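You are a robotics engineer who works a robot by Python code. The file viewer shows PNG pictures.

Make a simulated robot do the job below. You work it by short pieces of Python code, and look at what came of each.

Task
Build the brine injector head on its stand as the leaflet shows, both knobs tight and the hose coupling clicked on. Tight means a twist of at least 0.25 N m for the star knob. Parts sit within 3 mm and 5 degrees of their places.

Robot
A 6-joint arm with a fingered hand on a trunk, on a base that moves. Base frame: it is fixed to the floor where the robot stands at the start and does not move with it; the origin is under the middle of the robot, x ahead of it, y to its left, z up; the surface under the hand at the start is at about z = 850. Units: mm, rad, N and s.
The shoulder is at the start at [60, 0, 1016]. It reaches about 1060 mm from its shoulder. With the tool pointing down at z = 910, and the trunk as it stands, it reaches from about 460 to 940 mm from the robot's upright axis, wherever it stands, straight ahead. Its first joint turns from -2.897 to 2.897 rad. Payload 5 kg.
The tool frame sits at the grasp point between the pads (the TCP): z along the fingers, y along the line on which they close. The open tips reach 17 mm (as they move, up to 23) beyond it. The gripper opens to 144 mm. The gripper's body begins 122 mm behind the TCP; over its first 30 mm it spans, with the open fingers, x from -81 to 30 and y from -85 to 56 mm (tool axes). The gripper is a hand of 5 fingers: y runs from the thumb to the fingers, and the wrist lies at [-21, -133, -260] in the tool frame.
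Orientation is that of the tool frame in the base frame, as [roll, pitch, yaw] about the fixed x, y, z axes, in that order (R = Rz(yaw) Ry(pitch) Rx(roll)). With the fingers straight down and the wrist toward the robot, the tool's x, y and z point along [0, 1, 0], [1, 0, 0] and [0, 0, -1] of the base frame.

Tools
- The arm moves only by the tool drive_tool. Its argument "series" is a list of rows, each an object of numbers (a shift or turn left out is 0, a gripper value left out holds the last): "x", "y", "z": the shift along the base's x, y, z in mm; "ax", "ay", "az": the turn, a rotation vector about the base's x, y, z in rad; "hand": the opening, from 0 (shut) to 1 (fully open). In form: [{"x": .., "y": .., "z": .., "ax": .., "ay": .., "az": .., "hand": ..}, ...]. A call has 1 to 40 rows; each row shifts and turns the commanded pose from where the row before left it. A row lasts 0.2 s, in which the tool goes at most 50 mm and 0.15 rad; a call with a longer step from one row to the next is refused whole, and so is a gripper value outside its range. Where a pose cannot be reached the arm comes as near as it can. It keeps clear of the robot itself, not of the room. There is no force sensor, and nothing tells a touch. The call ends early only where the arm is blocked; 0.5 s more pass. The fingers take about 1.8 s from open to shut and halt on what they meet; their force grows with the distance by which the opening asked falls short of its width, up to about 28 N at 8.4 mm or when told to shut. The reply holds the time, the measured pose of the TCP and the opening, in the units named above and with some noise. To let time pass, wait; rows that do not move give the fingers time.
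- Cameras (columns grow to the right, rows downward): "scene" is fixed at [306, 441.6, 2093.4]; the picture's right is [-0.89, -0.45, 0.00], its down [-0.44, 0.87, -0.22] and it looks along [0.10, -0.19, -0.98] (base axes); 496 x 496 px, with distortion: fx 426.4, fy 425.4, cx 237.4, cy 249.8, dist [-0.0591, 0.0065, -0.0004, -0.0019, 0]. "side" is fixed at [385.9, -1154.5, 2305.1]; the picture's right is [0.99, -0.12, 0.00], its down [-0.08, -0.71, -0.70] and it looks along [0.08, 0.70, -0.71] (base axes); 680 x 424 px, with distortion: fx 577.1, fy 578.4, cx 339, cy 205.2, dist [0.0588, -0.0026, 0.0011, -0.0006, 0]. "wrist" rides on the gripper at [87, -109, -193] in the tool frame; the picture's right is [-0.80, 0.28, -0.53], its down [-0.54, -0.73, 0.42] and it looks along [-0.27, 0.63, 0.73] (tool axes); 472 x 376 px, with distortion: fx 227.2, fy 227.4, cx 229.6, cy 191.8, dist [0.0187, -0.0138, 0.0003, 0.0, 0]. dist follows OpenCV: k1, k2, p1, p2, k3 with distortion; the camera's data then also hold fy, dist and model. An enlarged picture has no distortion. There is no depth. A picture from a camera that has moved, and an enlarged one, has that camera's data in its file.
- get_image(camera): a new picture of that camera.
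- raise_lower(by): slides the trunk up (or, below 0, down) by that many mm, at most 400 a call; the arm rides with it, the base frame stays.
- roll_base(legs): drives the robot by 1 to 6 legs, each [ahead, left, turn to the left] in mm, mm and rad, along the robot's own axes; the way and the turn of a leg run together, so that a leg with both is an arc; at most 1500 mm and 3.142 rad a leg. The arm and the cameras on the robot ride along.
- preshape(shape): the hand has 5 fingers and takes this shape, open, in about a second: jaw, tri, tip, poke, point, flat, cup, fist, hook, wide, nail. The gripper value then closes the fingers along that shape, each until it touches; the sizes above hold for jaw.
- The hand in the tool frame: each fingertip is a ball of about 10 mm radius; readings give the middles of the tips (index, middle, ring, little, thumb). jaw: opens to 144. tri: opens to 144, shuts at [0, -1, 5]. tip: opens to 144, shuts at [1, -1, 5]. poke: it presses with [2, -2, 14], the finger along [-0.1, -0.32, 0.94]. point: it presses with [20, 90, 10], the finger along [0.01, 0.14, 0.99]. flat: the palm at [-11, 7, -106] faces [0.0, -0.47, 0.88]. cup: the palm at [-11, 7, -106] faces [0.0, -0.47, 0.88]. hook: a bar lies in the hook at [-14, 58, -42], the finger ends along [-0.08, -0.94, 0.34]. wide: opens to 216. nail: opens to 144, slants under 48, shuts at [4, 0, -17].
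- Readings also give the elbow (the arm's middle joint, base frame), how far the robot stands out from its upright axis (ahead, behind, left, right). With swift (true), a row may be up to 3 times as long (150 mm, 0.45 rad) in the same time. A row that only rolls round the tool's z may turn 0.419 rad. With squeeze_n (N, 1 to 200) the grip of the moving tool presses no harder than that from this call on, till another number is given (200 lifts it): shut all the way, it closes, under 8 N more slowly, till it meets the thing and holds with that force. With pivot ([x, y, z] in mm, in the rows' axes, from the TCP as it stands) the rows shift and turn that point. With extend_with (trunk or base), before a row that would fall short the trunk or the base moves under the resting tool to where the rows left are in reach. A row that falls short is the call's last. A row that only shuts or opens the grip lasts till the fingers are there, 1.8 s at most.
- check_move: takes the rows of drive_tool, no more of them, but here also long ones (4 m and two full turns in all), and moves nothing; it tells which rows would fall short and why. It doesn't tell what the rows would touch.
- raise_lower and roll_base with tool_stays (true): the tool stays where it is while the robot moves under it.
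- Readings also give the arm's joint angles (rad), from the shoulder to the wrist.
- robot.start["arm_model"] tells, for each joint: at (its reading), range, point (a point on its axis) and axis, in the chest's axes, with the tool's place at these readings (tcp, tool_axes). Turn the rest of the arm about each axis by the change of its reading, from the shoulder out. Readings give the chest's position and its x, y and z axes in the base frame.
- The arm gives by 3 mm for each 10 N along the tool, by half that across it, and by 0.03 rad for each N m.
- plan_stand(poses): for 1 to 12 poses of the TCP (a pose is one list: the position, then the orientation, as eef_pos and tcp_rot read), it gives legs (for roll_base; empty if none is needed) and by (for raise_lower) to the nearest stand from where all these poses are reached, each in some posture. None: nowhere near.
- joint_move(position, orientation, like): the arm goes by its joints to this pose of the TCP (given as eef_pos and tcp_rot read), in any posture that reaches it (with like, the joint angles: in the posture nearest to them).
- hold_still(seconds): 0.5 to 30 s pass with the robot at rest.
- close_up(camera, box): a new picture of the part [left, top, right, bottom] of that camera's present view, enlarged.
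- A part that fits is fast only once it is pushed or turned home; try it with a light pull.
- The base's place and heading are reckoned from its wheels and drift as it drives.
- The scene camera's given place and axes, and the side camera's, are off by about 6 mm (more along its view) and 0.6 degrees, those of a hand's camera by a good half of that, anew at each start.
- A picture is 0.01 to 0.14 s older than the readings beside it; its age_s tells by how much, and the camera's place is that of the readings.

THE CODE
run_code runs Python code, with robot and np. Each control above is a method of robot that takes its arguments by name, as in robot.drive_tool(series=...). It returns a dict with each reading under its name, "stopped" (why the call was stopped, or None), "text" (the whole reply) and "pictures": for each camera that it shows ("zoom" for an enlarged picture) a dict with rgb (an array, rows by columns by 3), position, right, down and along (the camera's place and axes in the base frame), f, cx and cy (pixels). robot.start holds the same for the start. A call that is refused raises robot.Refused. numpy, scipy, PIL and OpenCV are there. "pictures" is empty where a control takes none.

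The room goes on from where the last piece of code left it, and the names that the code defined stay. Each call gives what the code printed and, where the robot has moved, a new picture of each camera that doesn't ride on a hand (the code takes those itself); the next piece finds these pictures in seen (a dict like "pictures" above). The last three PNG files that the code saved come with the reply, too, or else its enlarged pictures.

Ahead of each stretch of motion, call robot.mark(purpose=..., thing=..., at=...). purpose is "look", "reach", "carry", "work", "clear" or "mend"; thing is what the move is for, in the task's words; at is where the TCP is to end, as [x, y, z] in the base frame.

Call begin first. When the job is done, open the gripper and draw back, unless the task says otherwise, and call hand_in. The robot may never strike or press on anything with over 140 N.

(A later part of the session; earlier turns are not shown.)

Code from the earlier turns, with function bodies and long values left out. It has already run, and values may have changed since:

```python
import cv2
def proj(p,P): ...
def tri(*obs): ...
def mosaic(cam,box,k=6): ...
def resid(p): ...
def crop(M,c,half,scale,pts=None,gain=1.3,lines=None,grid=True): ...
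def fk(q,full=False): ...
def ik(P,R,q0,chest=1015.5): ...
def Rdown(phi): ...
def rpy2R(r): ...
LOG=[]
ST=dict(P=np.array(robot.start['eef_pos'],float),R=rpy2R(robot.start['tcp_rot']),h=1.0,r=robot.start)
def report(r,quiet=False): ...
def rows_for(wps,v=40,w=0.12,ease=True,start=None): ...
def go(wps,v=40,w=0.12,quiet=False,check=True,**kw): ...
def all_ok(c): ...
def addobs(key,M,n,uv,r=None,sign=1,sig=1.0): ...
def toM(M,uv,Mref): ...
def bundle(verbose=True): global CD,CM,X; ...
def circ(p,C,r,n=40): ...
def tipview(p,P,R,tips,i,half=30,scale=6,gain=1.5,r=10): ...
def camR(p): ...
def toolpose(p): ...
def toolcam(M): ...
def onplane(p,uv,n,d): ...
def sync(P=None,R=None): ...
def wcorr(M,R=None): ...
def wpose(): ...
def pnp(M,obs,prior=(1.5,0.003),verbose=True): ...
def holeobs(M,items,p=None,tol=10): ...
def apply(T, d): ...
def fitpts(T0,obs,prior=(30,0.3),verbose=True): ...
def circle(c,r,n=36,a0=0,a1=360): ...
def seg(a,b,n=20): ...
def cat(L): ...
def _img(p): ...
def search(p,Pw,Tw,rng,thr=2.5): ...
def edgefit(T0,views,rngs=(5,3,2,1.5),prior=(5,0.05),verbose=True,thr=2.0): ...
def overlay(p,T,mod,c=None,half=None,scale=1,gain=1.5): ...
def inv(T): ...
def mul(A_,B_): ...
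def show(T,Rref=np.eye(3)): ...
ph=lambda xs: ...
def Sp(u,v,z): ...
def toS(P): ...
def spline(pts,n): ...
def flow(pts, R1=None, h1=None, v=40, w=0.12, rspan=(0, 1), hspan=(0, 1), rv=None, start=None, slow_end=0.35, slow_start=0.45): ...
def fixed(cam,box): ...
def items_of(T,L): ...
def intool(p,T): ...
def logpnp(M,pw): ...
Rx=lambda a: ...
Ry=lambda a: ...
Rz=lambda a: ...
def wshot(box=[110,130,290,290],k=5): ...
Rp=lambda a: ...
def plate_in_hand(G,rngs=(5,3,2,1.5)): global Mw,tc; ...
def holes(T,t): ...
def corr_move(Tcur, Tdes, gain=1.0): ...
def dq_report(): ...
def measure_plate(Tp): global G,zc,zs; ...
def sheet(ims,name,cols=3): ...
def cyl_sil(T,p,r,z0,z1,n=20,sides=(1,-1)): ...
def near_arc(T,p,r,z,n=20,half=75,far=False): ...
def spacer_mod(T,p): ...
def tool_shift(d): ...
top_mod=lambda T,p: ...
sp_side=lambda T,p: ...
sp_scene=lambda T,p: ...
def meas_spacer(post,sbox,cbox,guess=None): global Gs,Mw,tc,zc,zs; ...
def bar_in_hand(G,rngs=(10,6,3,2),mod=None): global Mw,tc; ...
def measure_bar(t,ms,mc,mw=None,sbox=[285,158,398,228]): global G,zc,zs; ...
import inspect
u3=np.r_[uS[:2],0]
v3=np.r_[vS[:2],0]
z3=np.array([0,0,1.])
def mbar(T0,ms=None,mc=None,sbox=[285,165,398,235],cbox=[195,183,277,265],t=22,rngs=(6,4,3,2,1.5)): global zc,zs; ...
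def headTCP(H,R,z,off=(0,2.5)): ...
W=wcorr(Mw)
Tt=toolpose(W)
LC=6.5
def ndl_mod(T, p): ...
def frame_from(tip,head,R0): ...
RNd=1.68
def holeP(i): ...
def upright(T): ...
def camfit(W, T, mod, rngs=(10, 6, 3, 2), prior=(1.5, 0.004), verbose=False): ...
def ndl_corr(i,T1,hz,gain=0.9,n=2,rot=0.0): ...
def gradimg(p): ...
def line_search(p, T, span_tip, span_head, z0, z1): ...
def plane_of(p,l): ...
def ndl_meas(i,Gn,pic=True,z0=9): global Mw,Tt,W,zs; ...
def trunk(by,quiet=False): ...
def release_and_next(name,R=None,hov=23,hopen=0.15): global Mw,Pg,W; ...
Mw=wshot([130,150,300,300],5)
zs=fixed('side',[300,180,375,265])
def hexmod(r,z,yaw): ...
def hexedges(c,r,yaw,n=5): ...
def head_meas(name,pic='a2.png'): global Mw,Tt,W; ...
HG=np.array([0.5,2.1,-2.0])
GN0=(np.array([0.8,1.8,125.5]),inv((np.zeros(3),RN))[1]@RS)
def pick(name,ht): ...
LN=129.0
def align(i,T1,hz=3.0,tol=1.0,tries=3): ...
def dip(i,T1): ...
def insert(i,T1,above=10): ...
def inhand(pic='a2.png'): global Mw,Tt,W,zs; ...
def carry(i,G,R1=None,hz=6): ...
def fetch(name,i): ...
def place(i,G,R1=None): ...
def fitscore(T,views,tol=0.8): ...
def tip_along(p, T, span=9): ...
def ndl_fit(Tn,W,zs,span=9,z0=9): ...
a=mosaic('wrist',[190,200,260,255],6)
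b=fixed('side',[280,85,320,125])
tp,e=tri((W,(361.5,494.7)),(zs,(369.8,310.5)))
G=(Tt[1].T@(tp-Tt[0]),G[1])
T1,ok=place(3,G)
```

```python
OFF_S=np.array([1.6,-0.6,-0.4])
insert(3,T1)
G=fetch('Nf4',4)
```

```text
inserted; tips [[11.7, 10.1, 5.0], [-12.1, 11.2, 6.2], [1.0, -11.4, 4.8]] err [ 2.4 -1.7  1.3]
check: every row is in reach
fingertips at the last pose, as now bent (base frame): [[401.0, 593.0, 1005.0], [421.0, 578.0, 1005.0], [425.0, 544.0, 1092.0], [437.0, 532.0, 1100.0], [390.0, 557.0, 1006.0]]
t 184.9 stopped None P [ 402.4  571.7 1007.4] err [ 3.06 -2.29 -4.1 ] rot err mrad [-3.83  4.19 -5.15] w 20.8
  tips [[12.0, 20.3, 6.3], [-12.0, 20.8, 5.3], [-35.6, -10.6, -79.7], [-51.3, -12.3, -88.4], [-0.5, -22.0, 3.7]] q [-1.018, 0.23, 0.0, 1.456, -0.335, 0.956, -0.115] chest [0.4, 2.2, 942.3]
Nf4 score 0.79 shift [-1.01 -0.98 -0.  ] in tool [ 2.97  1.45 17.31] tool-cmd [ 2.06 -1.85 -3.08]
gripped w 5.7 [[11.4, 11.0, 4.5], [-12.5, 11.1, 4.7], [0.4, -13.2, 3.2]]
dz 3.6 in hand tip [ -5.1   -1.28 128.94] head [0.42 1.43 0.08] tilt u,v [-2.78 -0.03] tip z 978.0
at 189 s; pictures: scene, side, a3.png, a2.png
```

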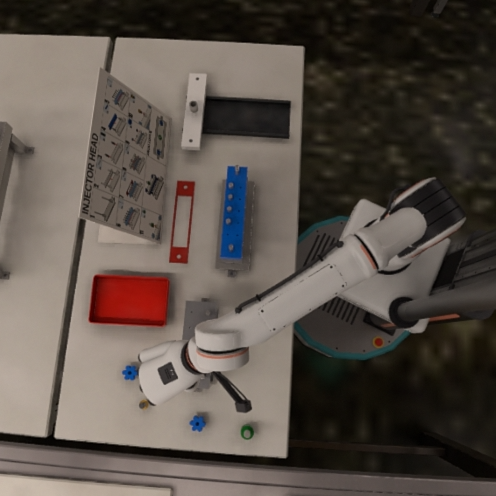

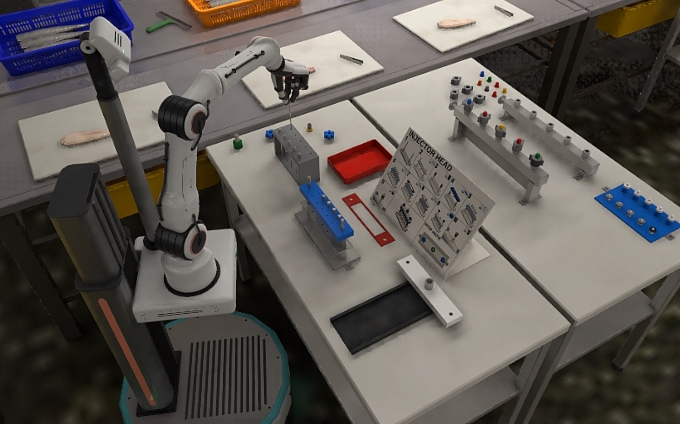

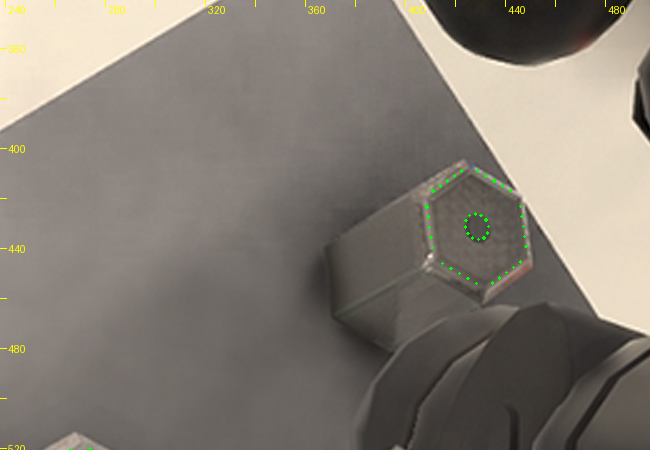

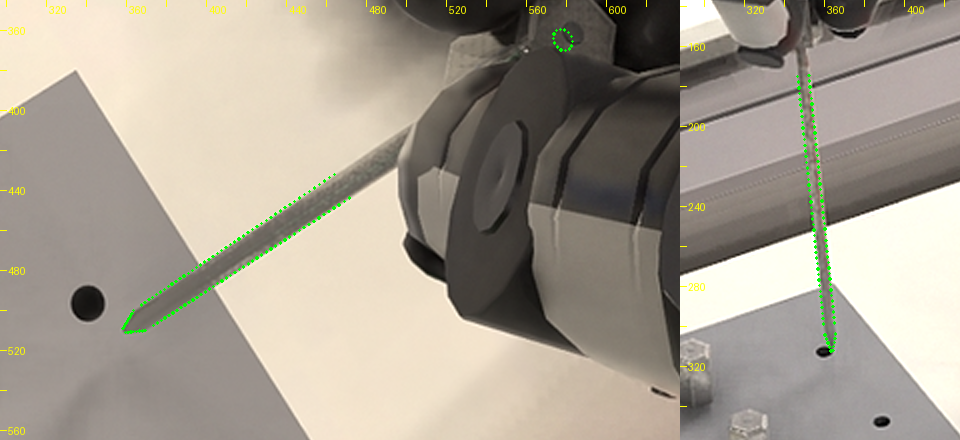

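```python
LN=130.0
align.__defaults__=(3.0,1.1,3)
T1,ok=place(4,G)
```

```text
edgefit n [(135, 138)] med 0.03 d [-0.11 -1.8   1.09  0.4   0.04  0.04] sd [0.14 0.1  0.47 3.07 2.7  1.12]
dz 0.4 tip-hole uvz [ 1.52 -2.77  3.83] tilt u,v deg [ 0.42 -1.48] tool-cmd [ 0.81 -0.38 -2.7 ] G [ -2.8   -2.26 128.88] head [-0.1   2.54 -1.01]
edgefit n [(138, 138)] med 0.04 d [-0.6  -1.72 -0.03 -0.14  0.59  0.61] sd [0.14 0.09 0.43 2.91 2.59 1.13]
dz -0.6 tip-hole uvz [-0.15  1.1   3.43] tilt u,v deg [-0.08 -0.02] tool-cmd [ 2.17  0.08 -2.61] G [ -2.73  -2.35 128.52] head [ 0.09  2.33 -1.37]
edgefit n [(138, 138)] med 0.04 d [-0.78 -1.4  -0.37  0.78 -0.18  0.39] sd [0.15 0.09 0.44 2.99 2.5  1.14]
dz -0.4 tip-hole uvz [-1.17  0.58  2.78] tilt u,v deg [-0.07 -0.07] tool-cmd [ 2.94 -0.88 -2.78] G [ -2.77  -2.35 128.57] head [ 0.11  2.37 -1.31]
edgefit n [(138, 138)] med 0.05 d [-0.45 -1.71  0.03  0.75 -0.17  1.06] sd [0.14 0.09 0.44 2.98 2.52 1.16]
dz 0.2 tip-hole uvz [-0.72  0.51  2.87] tilt u,v deg [-0.04 -0.11] tool-cmd [ 3.24 -1.2  -2.33] G [ -2.83  -2.21 128.93] head [-0.05  2.59 -0.95]
edgefit n [(137, 138)] med 0.03 d [-1.02 -1.43 -0.3   0.44  0.33  0.68] sd [0.15 0.1  0.44 2.92 2.54 1.14]
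tip-hole uvz [-1.15  2.61 -3.74] tilt u,v deg [-0.2  -0.41] tool-cmd [ 2.72 -1.41 -2.  ] G [ -4.44   0.05 129.05] head [-1.79  5.43 -0.81]
dip ok False slip 2.78
at 194 s; pictures: scene, side, a1.png
```

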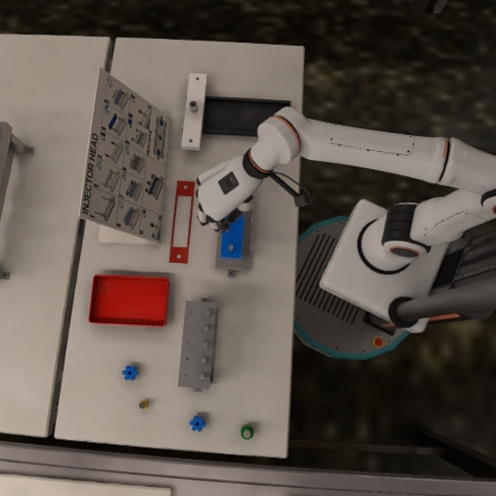

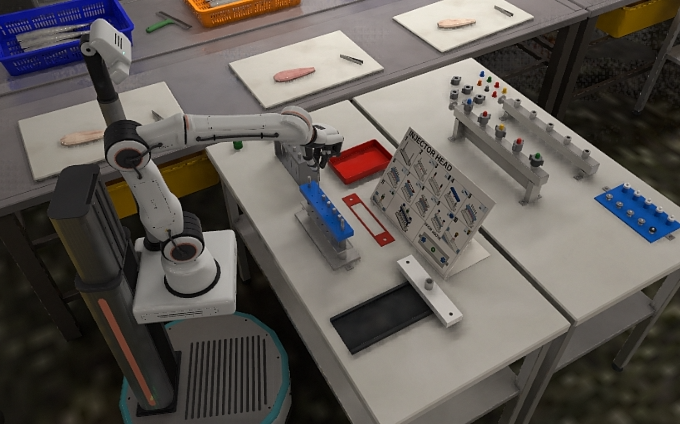

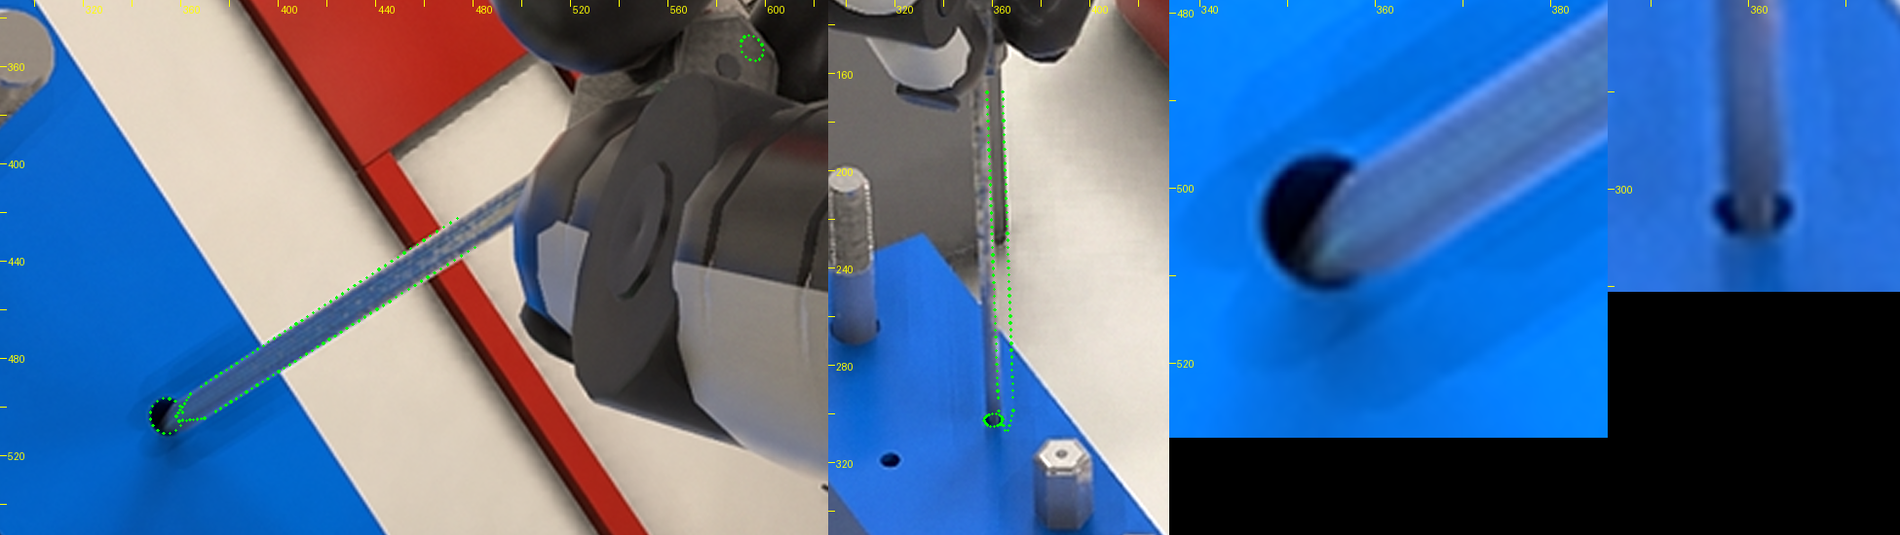

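```python
Gp=(np.array([-2.83,-2.21,128.93]),mul(inv(Tt),T1)[1])
Gp=frame_from(np.array([-2.83,-2.21,128.93]),np.array([-0.05,2.59,-0.95]),GN0[1])
T2=edgefit(mul(Tt,Gp),[(W,ndl_mod),(zs,ndl_mod)],rngs=(2,1.5),prior=[1,1,0.5,.01,.01,1e-4],thr=1.0)
print(toS(T2[0])-toS(holeP(4)),mul(inv(Tt),T2)[0])
Pm,_=ndl_mod(T2,W);Pm2,_=ndl_mod(T2,zs)
sheet([crop(W,proj(W,T2[0]+[0,0,65])[0],(170,110),3,pts=proj(W,T2[0]+Pm@T2[1].T),gain=1.5),crop(zs,proj(zs,T2[0]+[0,0,50])[0],(70,110),3,pts=proj(zs,T2[0]+Pm2@T2[1].T),gain=1.5)],'a1.png')
```

```text
edgefit n [(119, 120), (99, 100)] med 0.34 d [-0.28 -0.16  0.4  -0.45 -0.17 -0.  ] sd [0.06 0.04 0.14 0.69 0.91 0.1 ]
[-0.92 -0.47 -3.27] [ -2.69  -2.5  128.52]
at 194 s; pictures: a1.png
```

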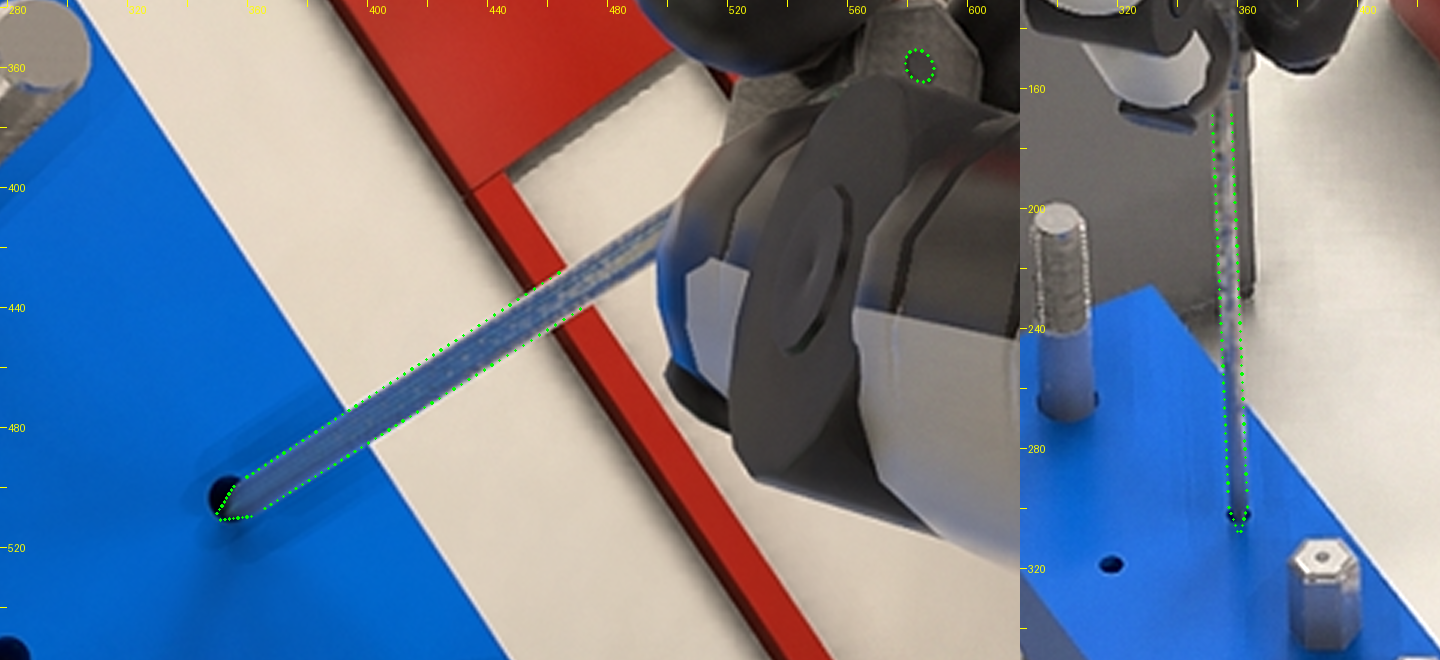

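```python
def dip(i,T1):
    global W,zs,Tt,Mw
    Gn=mul(inv(Tt),T1);h0=T1[0][2]-holeP(i)[2]
    trunk(-(h0+4.2),True);T2=ndl_meas(i,Gn,z0=12,span=2.5)
    d=T2[0]-holeP(i);slip=np.linalg.norm(mul(inv(Tt),T2)[0]-Gn[0])
    ok=np.hypot(d[0],d[1])<1.3 and d[2]<-2.3
    print('dip ok',ok,'slip',round(slip,2));return T2,ok
src=inspect.getsource(ndl_meas).replace('z0=9):','z0=9,span=9):').replace('ndl_fit(Tn,W,zs,z0=z0)','ndl_fit(Tn,W,zs,z0=z0,span=span)').replace('verbose=True','verbose=False')
src=src.replace("seg((NH[i][0]+10,28,0),(130,28,0),40)","seg((NH[i][0]+10 if i<5 else 90,28,0),(130,28,0),40 if i<5 else 14)")
exec(src,globals())
src=inspect.getsource(ndl_fit).replace("line_search(zs,Tn,span,4,","line_search(zs,Tn,span,min(2.2,span*0.6),");exec(src,globals())
def fetch(name,i):
    release_and_next(name)
    ht=head_meas(name,'a3.png');assert np.hypot(*(ht-HG)[:2])<5 and 15<ht[2]<25
    pick(name,ht)
    robot.mark(purpose='carry',thing='needle',at=list(holeP(i)+[0,0,38]))
    trunk(117,True)
    return inhand()
GN0=(np.array([-1.0,1.0,128.0]),GN0[1])
insert(4,T2)
G=fetch('Nn0',5)
```

```text
inserted; tips [[11.9, 8.6, 5.6], [-13.4, 9.9, 5.1], [-1.1, -11.7, 4.0]] err [ 3.8 -1.5 -1.8]
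check: every row is in reach
fingertips at the last pose, as now bent (base frame): [[425.0, 427.0, 1003.0], [444.0, 412.0, 1004.0], [447.0, 379.0, 1090.0], [458.0, 365.0, 1099.0], [413.0, 392.0, 1005.0]]
t 199.5 stopped None P [ 422.4  406.8 1009.6] err [ 1.72 -2.04 -1.9 ] rot err mrad [-2.06  1.57  1.85] w 22.4
  tips [[12.7, 21.6, 5.8], [-12.8, 21.5, 4.5], [-34.6, -9.6, -78.2], [-51.8, -11.9, -87.9], [-0.4, -22.3, 3.7]] q [-0.764, -0.096, 0.0, 1.862, -0.086, 0.864, -0.456] chest [0.7, 1.1, 956.8]
Nn0 score 0.73 shift [ 0.6  -0.44 -0.  ] in tool [ 1.51  2.36 19.53] tool-cmd [ 1.91 -1.18 -0.86]
gripped w 2.6 [[12.9, 11.4, 6.5], [-13.6, 7.7, 3.2], [-0.3, -11.1, 4.5]]
dz 0.2 in hand tip [  0.43  -2.86 128.05] head [ 1.11  1.5  -1.87] tilt u,v [-1.2  -1.67] tip z 975.4
at 204 s; pictures: scene, side, a3.png, a2.png
```

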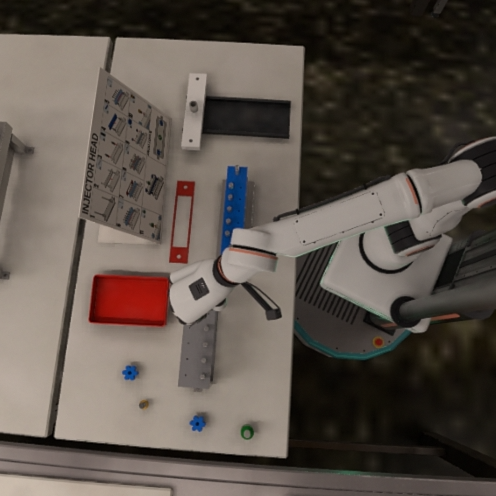

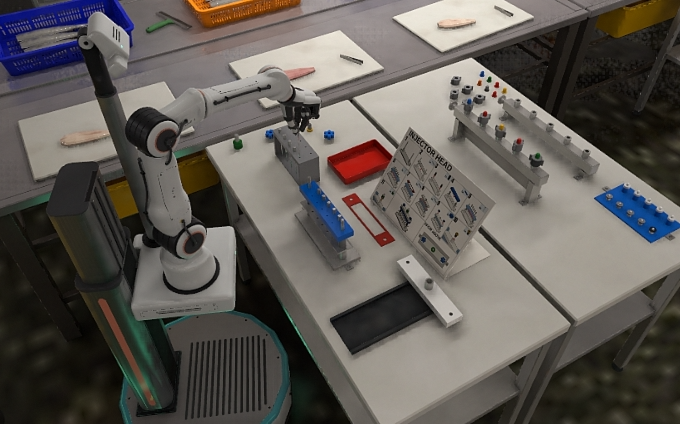

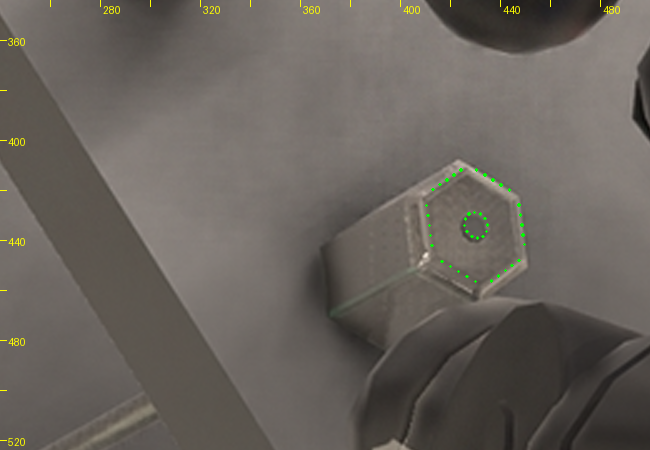

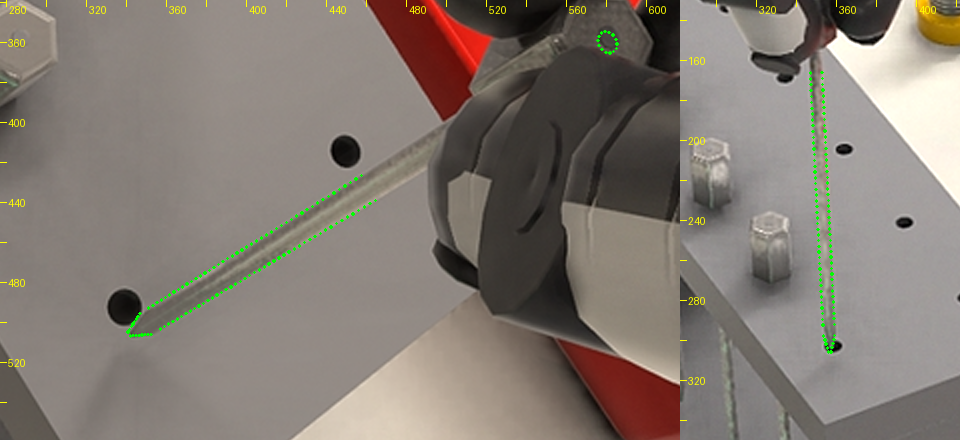

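```python
OFF_S=np.array([1.6,-0.4,-1.0])
T1,ok=place(5,G)
```

```text
dz -1.2 tip-hole uvz [-4.84 -1.99  4.71] tilt u,v deg [-0.07 -1.63] tool-cmd [ 5.26 -4.18 -3.72] G [  2.18  -5.97 126.53] head [ 1.4   1.46 -3.25]
dz 1.0 tip-hole uvz [ 0.33 -0.33  2.54] tilt u,v deg [-0.15 -0.24] tool-cmd [ 4.96 -3.   -3.58] G [  2.12  -5.82 127.05] head [ 1.37  1.36 -2.75]
tip-hole uvz [ 0.81 -0.91 -3.62] tilt u,v deg [ 0.02 -0.32] tool-cmd [ 4.64 -2.88 -3.17] G [  2.34  -5.92 126.89] head [ 1.32  1.17 -2.91]
dip ok True slip 0.29
at 208 s; pictures: scene, side, a1.png
```

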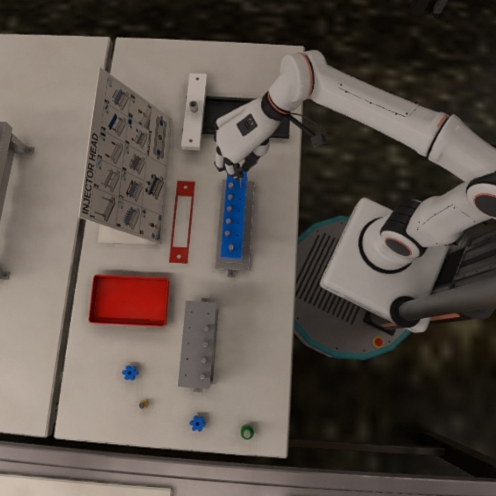

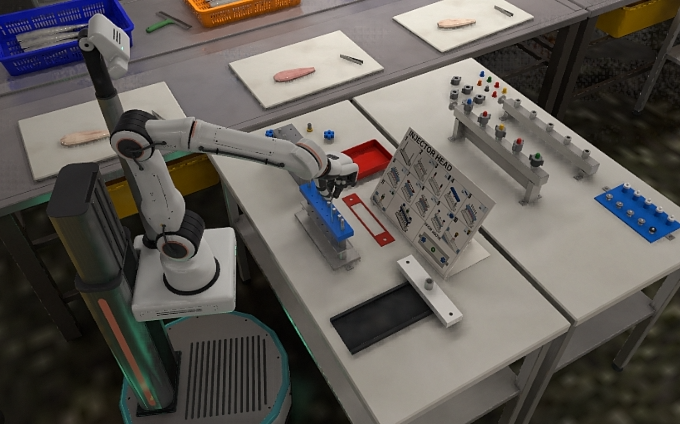

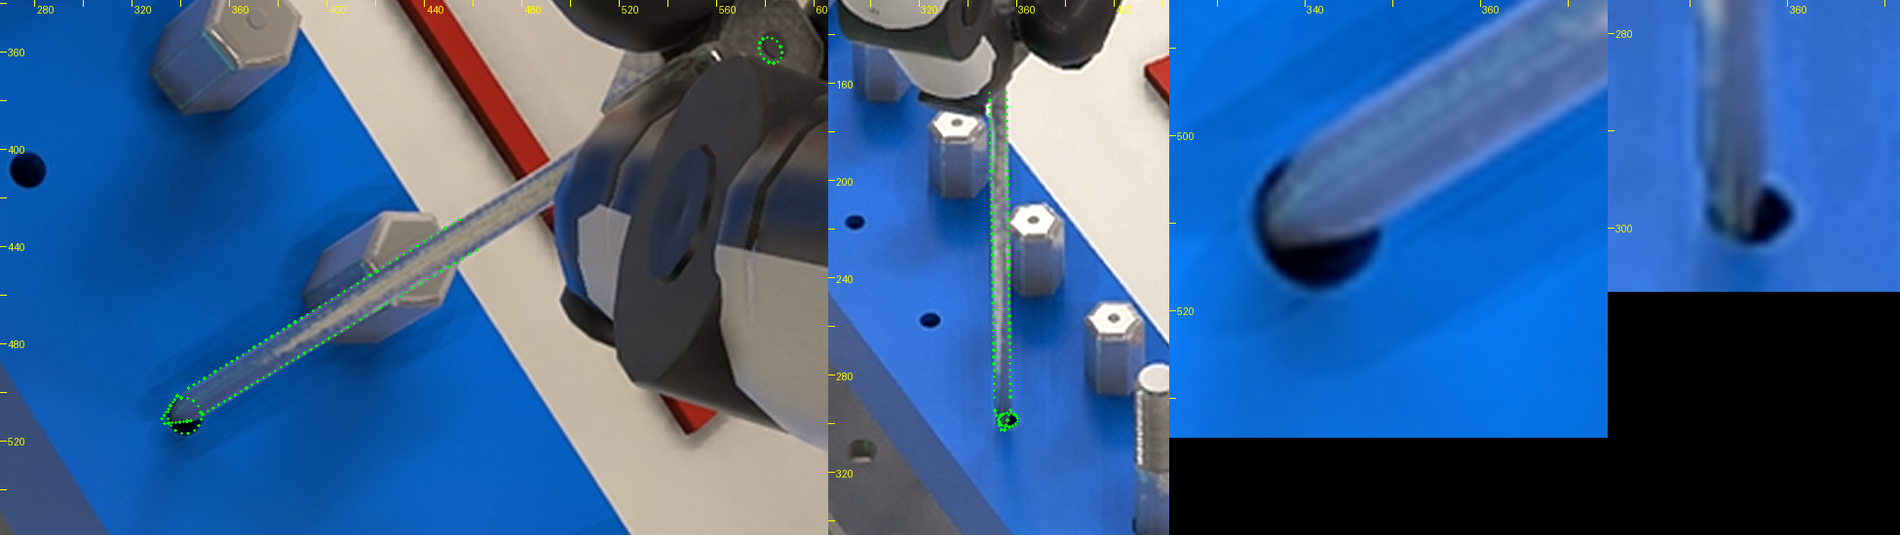

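```python
print([(round(l['t'],1),(l['P']-l['cP']).round(1).tolist()) for l in LOG[-24:]])
def rebase():
    # take up the drift between my book-keeping and the readings
    e=np.mean([l['P']-l['cP'] for l in LOG[-2:]],axis=0)-np.array([1.6,-1.2,-0.8])
    ST['P']=ST['P']+0.7*e;return e
insert(5,T1,above=24);print(rebase())
G=fetch('Nn1',6)
```

```text
[(173.3, [2.6, -1.3, -1.0]), (175.8, [4.2, -2.1, -1.5]), (176.7, [3.7, -1.7, -1.7]), (177.4, [4.7, -2.5, -0.3]), (178.1, [2.9, -1.8, 0.0]), (178.8, [1.8, -1.9, -1.1]), (180.5, [2.4, -1.7, 1.3]), (182.0, [2.4, -1.4, 0.9]), (184.9, [3.1, -2.3, -4.1]), (186.7, [2.3, -1.9, -2.6]), (188.7, [3.4, -0.4, -2.9]), (191.3, [2.0, -2.0, -2.0]), (192.1, [2.6, -2.5, -3.7]), (192.9, [3.2, -2.3, -3.2]), (193.5, [3.4, -2.6, -2.7]), (194.2, [3.9, -3.1, -2.6]), (195.9, [3.8, -1.5, -1.8]), (197.4, [3.7, -1.5, -2.3]), (199.5, [1.7, -2.0, -1.9]), (201.9, [3.6, -1.6, -2.7]), (203.8, [3.6, -3.4, -3.7]), (206.5, [6.0, -5.7, -3.7]), (207.2, [5.8, -4.8, -3.9]), (207.9, [5.3, -4.2, -4.0])]
inserted; tips [[13.1, 9.3, 6.1], [-13.4, 7.2, 4.9], [-0.5, -12.1, 3.5]] err [ 5.8 -3.6 -3.8]
[ 3.96 -2.67 -3.13]
check: every row is in reach
fingertips at the last pose, as now bent (base frame): [[408.0, 465.0, 1004.0], [428.0, 450.0, 1004.0], [429.0, 415.0, 1089.0], [441.0, 404.0, 1099.0], [397.0, 430.0, 1006.0]]
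t 213.6 stopped None P [ 406.6  446.2 1012. ] err [1.39 0.02 0.5 ] rot err mrad [-5.25  3.98  2.85] w 20.0
  tips [[12.5, 19.8, 6.1], [-12.1, 20.6, 5.6], [-35.0, -10.3, -79.4], [-50.2, -12.3, -88.1], [0.2, -21.9, 3.5]] q [-0.859, -0.04, 0.0, 1.864, -0.145, 0.789, -0.304] chest [-0.4, 1.1, 983.0]
Nn1 score 0.79 shift [-0.74 -1.41  0.  ] in tool [-1.06  1.48 21.11] tool-cmd [-0.92  0.15  0.71]
gripped w 1.9 [[14.1, 10.2, 5.6], [-13.5, 11.3, 5.3], [-0.8, -11.5, 3.5]]
dz -2.6 in hand tip [  8.03  -0.38 125.57] head [ 1.52  4.03 -4.19] tilt u,v [ 1.31 -3.27] tip z 978.4
at 217 s; pictures: scene, side, a3.png, a2.png
```

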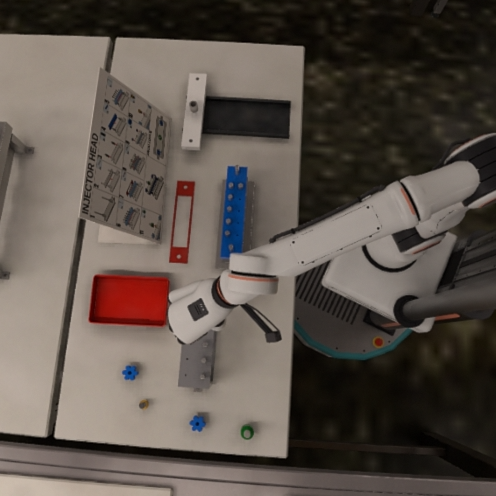

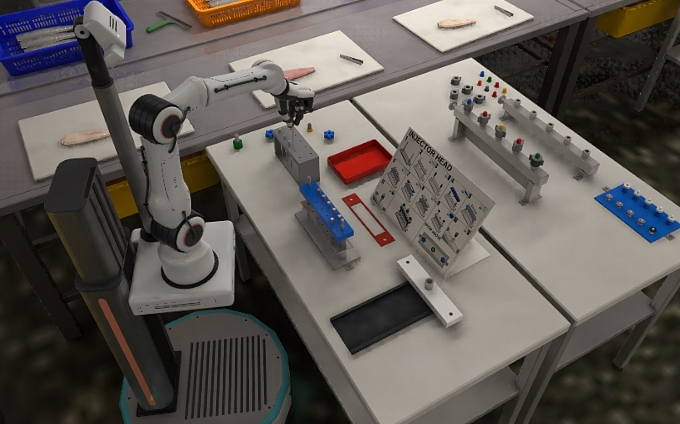

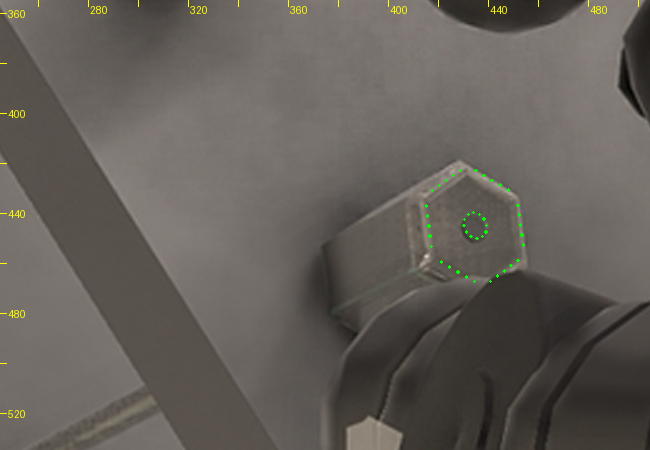

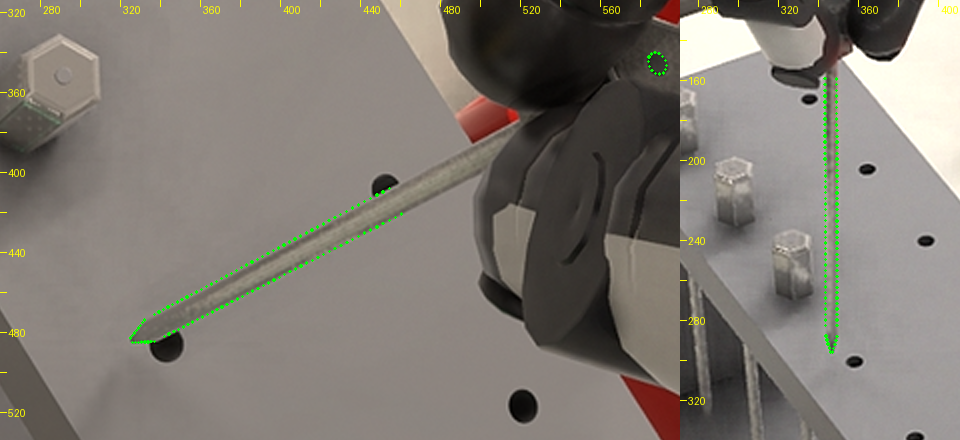

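```python
print(Tt[0]-ST['P'],ST['mP']-ST['P'])
def place(i,G,R1=None):
    global OFF_S
    OFF_S=0.5*(Tt[0]-ST['P'])+0.5*(ST['mP']-ST['P']+[-0.6,1.2,0.3])+np.array([0.8,-0.7,0.])
    carry(i,G,R1);T1=ndl_meas(i,G)
    T1,ok=align(i,T1)
    if ok: T1,ok=dip(i,T1)
    return T1,ok
T1,ok=place(6,G)
```

```text
[ 0.57 -2.21 -1.41] [ 0.33 -1.14 -2.69]
dz 1.2 tip-hole uvz [ 1.16 -2.24  4.99] tilt u,v deg [-1.07 -1.65] tool-cmd [ 0.36  1.01 -1.97] G [  7.9   -3.66 126.41] head [ 1.79  5.22 -3.14]
dz 0.0 tip-hole uvz [-0.71 -0.98  3.69] tilt u,v deg [-0.06 -0.18] tool-cmd [ 0.38  0.12 -1.74] G [  8.57  -3.53 125.87] head [ 1.85  4.91 -3.69]
dz 1.8 tip-hole uvz [ 0.55 -0.91  1.91] tilt u,v deg [-0.04 -0.38] tool-cmd [-0.87  0.45 -1.8 ] G [  8.31  -3.08 126.94] head [ 1.41  5.54 -2.59]
tip-hole uvz [ 0.65 -1.48 -3.74] tilt u,v deg [ 0.14 -0.22] tool-cmd [-0.72  0.35 -1.6 ] G [  8.85  -3.63 126.62] head [ 1.8   4.6  -2.92]
dip ok False slip 0.83
at 222 s; pictures: scene, side, a1.png
```

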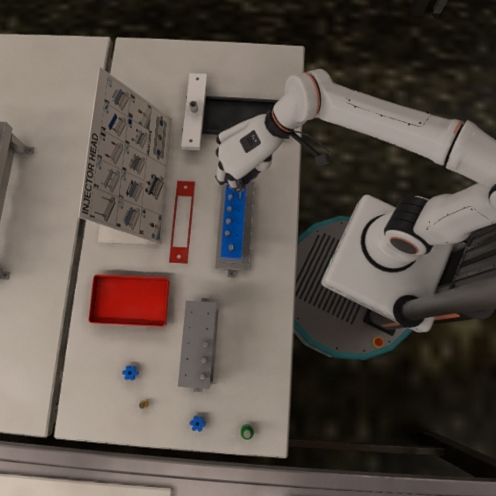

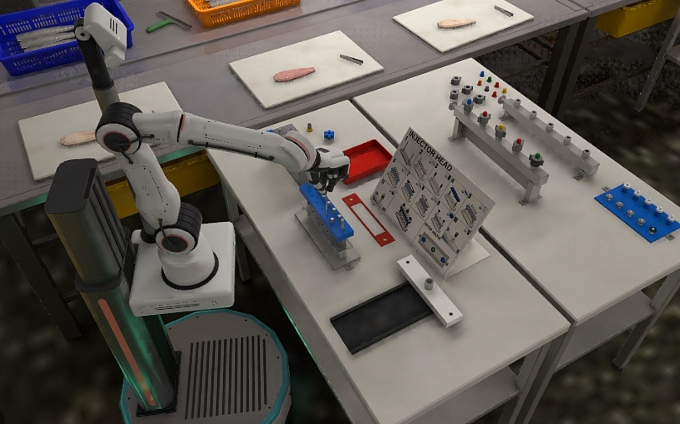

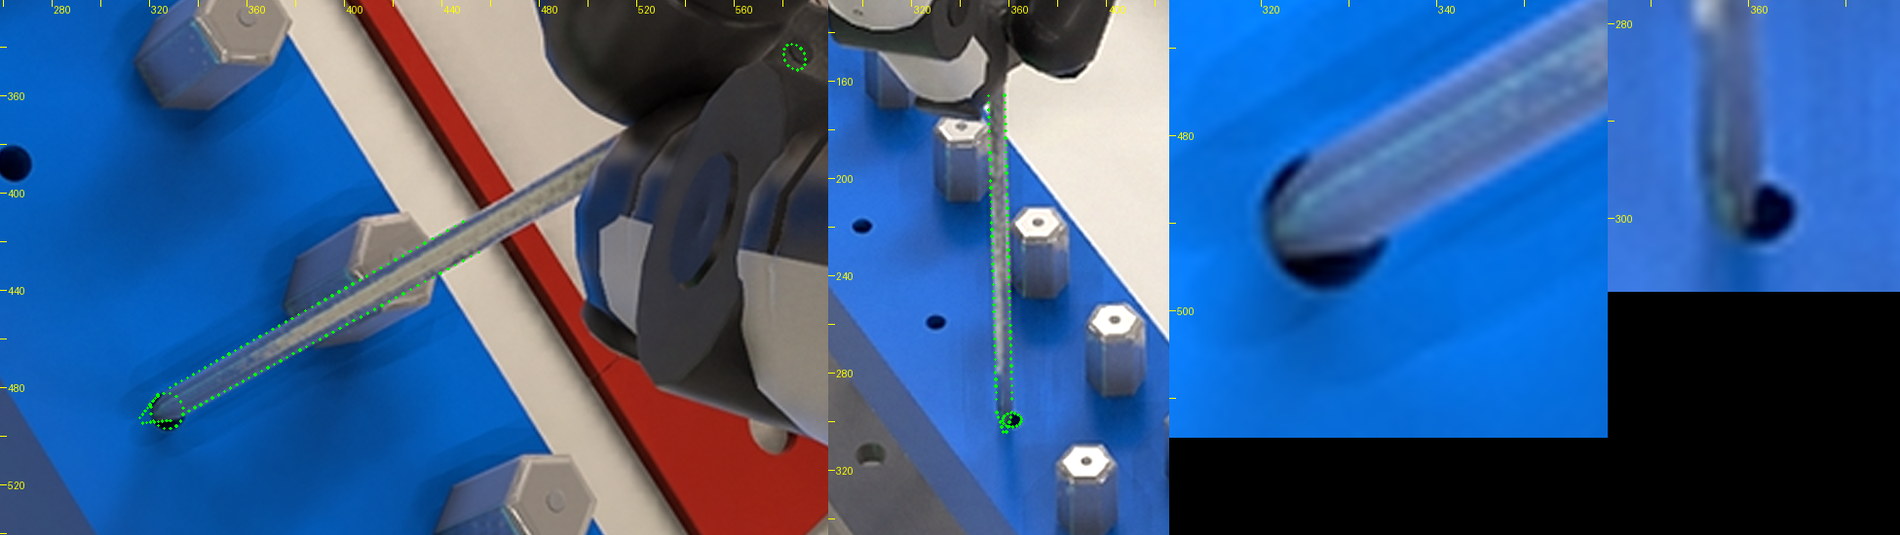

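```python
BIAS=-0.3*u3+0.45*v3
def align(i,T1,hz=3.0,tol=1.0,tries=3):
    for k in range(tries+1):
        d=T1[0]-holeP(i)-BIAS;e=np.hypot(d[0],d[1]);tilt=np.degrees(np.arccos(-T1[1][2,2]))
        if e<tol and tilt<1.3: return T1,True
        if k==tries: break
        big=e>2.2
        a=ndl_corr(i,(T1[0]-BIAS,T1[1]),min(hz,max(d[2],2.5)),gain=0.9 if big else 0.75,n=3 if tilt>2 else 2,rot=0.9 if tilt>0.9 else 0)
        Gn=mul(inv(Tt),T1);go([a],quiet=True)
        T1=ndl_meas(i,Gn)
    return T1,False
insert(6,T1,above=24);print(rebase())
G=fetch('Nn2',7)
```

```text
inserted; tips [[12.3, 6.0, 4.7], [-12.1, 9.0, 5.5], [1.2, -10.3, 3.8]] err [-0.5 -1.1 -0.4]
[-1.62  0.3  -0.61]
check: every row is in reach
fingertips at the last pose, as now bent (base frame): [[393.0, 505.0, 1004.0], [412.0, 490.0, 1004.0], [412.0, 453.0, 1089.0], [424.0, 442.0, 1098.0], [379.0, 467.0, 1006.0]]
t 228.0 stopped None P [ 388.9  483.9 1008.2] err [-1.02  0.82 -3.3 ] rot err mrad [-3.05  3.58 -1.15] w 19.5
  tips [[12.2, 21.3, 6.9], [-12.7, 19.4, 6.0], [-34.9, -9.8, -78.6], [-51.4, -11.6, -86.9], [-0.4, -22.4, 4.9]] q [-0.941, 0.031, 0.0, 1.861, -0.204, 0.705, -0.145] chest [0.8, 1.5, 1010.0]
Nn2 score 0.82 shift [ 0.05 -1.49  0.  ] in tool [-2.25  0.1  18.05] tool-cmd [-0.22  1.89 -2.35]
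gripped w 1.2 [[13.0, 12.8, 5.9], [-12.9, 7.7, 5.0], [-0.7, -12.4, 4.0]]
dz 2.6 in hand tip [  1.58   0.82 130.76] head [1.43 3.66 0.79] tilt u,v [-0.59 -1.31] tip z 975.3
at 232 s; pictures: scene, side, a3.png, a2.png
```

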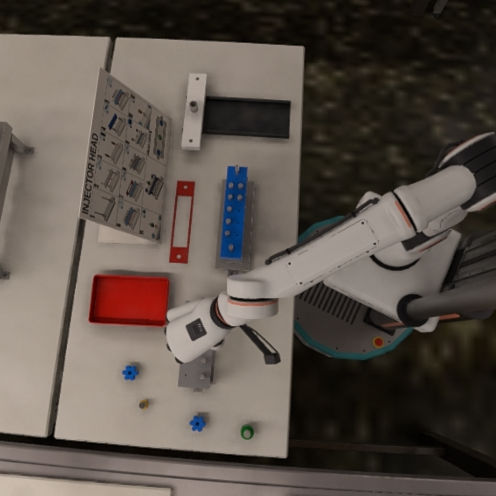

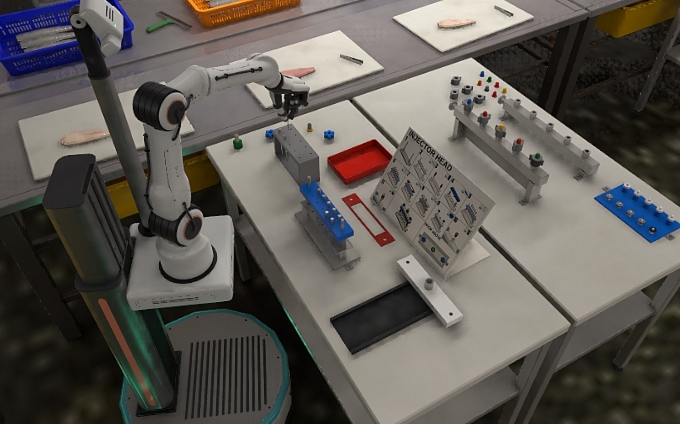

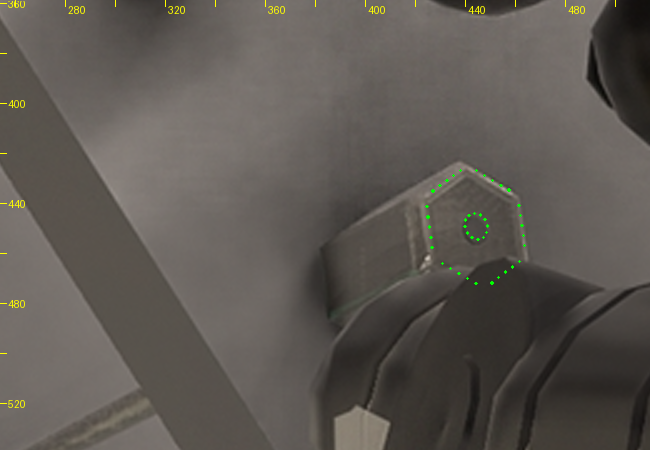

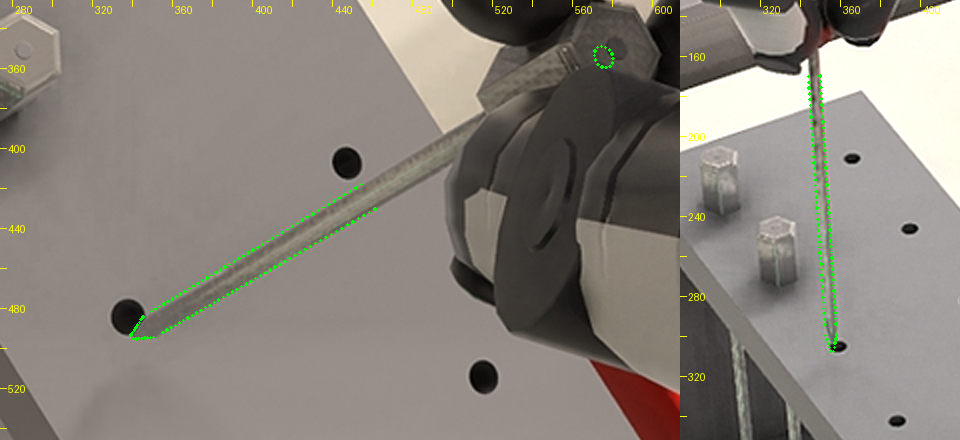

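```python
G=(G[0]-[0,0,1.8],G[1])
T1,ok=place(7,G)
```

```text
dz -1.2 tip-hole uvz [-0.77  4.8   7.4 ] tilt u,v deg [-1.43  1.35] tool-cmd [ 2.77  2.09 -3.35] G [ -1.88   1.02 127.04] head [ 2.24  2.82 -2.88]
dz 0.8 tip-hole uvz [ 0.8  -2.28  3.22] tilt u,v deg [ 0.74 -0.44] tool-cmd [ 1.3   1.1  -2.93] G [  0.43   0.24 127.33] head [ 1.93  2.45 -2.64]
dz 0.4 tip-hole uvz [0.79 0.13 3.59] tilt u,v deg [ 0.79 -0.37] tool-cmd [ 1.13  2.03 -2.59] G [  0.56   0.19 127.08] head [ 2.1   2.06 -2.9 ]
dz 0.8 tip-hole uvz [-0.14 -0.12  2.65] tilt u,v deg [ 0.73 -0.54] tool-cmd [ 0.49  1.75 -2.7 ] G [  0.45   0.27 127.31] head [ 1.84  2.59 -2.66]
tip-hole uvz [-0.57 -0.09 -3.77] tilt u,v deg [ 0.71 -0.48] tool-cmd [ 0.63  1.41 -2.5 ] G [  0.43   0.4  127.09] head [ 1.88  2.49 -2.89]
dip ok True slip 0.25
at 237 s; pictures: scene, side, a1.png
```

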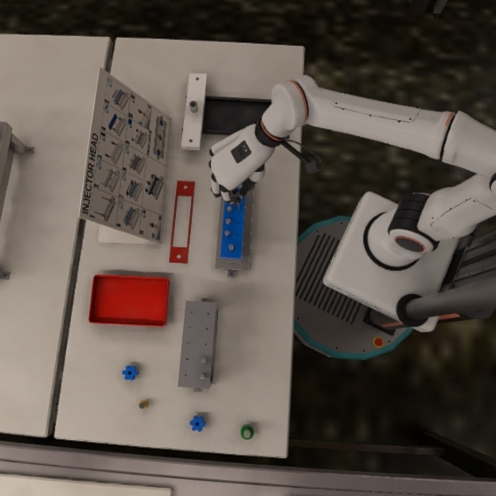

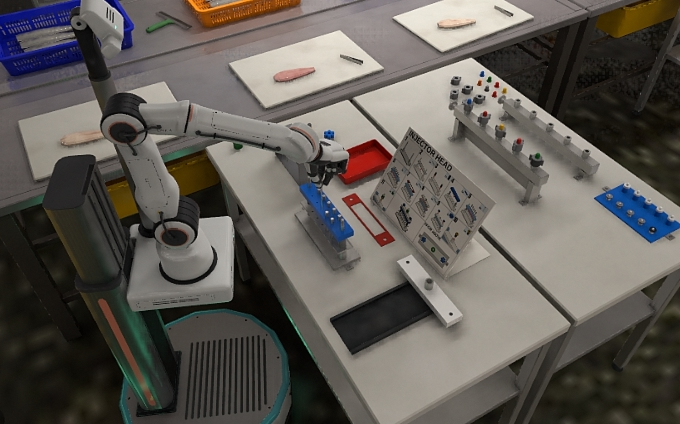

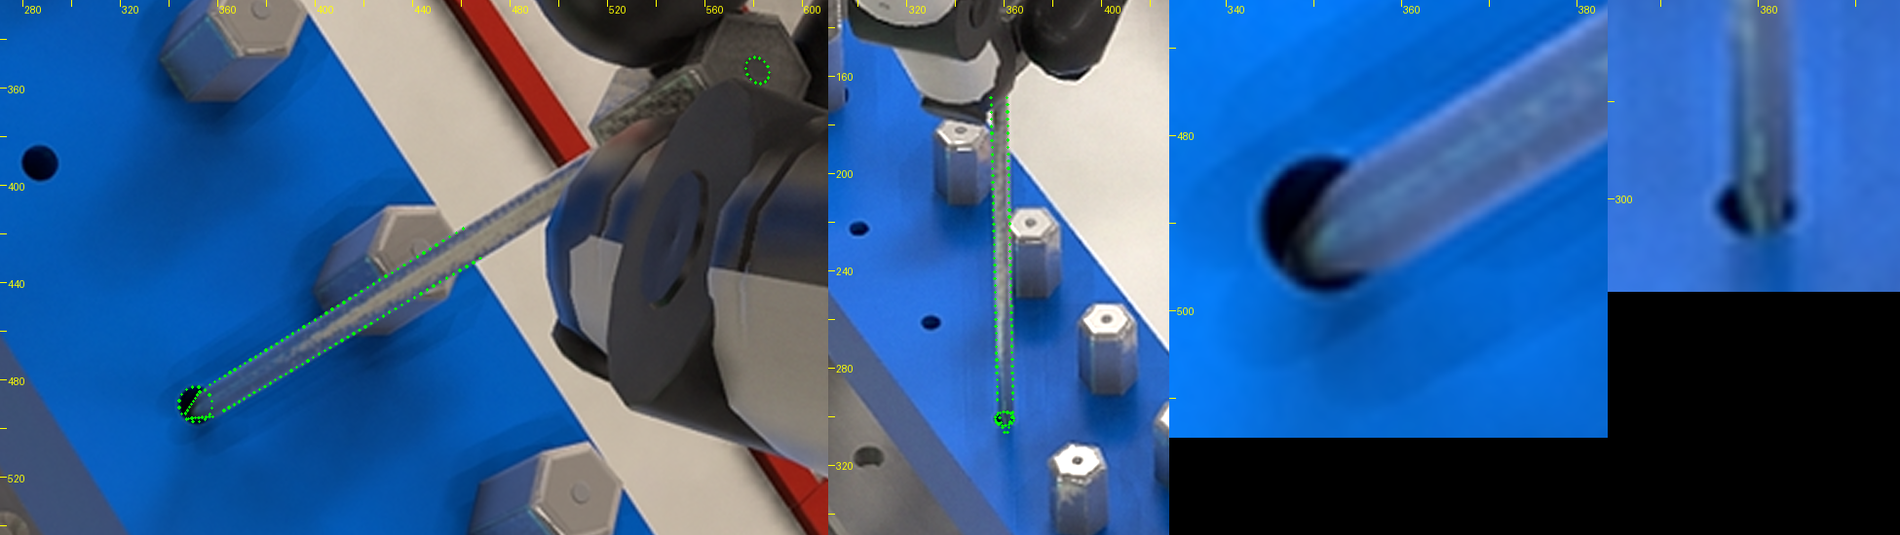

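```python
def insert2(i,T1,above=24):
    hd=T1[0]-120*T1[1][:,2]-holeP(i);hd[2]=0
    if np.linalg.norm(hd)>1.5:
        go([dict(P=ST['P']-0.8*hd-10*z3,n=2)],quiet=True);T1=(T1[0]-10*z3,T1[1])
    insert(i,T1,above)
insert2(7,T1);print(rebase())
G=fetch('Nn3',8);print(ST['r']['trunk travel left (down, up)'] if 'trunk travel left (down, up)' in ST['r'] else ST['r']['text'])
```

```text
inserted; tips [[11.4, 11.4, 5.5], [-12.2, 8.2, 5.2], [0.3, -11.7, 4.1]] err [ 0.6 -0.1 -2.1]
[-1.21  1.27 -2.25]
check: every row is in reach
fingertips at the last pose, as now bent (base frame): [[377.0, 540.0, 1004.0], [397.0, 525.0, 1004.0], [399.0, 491.0, 1091.0], [412.0, 479.0, 1101.0], [365.0, 504.0, 1006.0]]
t 244.0 stopped None P [ 374.3  518.3 1009.3] err [-0.28 -1.65 -2.2 ] rot err mrad [ 0.74  1.95 -3.15] w 21.6
  tips [[13.1, 21.1, 5.6], [-12.6, 21.3, 6.2], [-34.7, -10.6, -77.8], [-51.9, -10.8, -87.9], [-0.6, -22.5, 4.0]] q [-1.009, 0.11, 0.0, 1.868, -0.264, 0.606, 0.014] chest [1.0, 1.7, 1049.2]
Nn3 score 0.57 shift [-1.22 -1.59 -0.  ] in tool [ 0.56  3.11 19.22] tool-cmd [-1.11 -2.39 -1.17]
gripped w 2.2 [[13.3, 10.4, 6.2], [-12.1, 10.9, 5.7], [0.4, -13.9, 4.3]]
dz -1.6 in hand tip [ -4.81  -4.18 126.85] head [ 0.8   1.32 -2.91] tilt u,v [-3.44 -0.89] tip z 977.3
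[-574.0, 16.0]
at 248 s; pictures: scene, side, a3.png, a2.png
```

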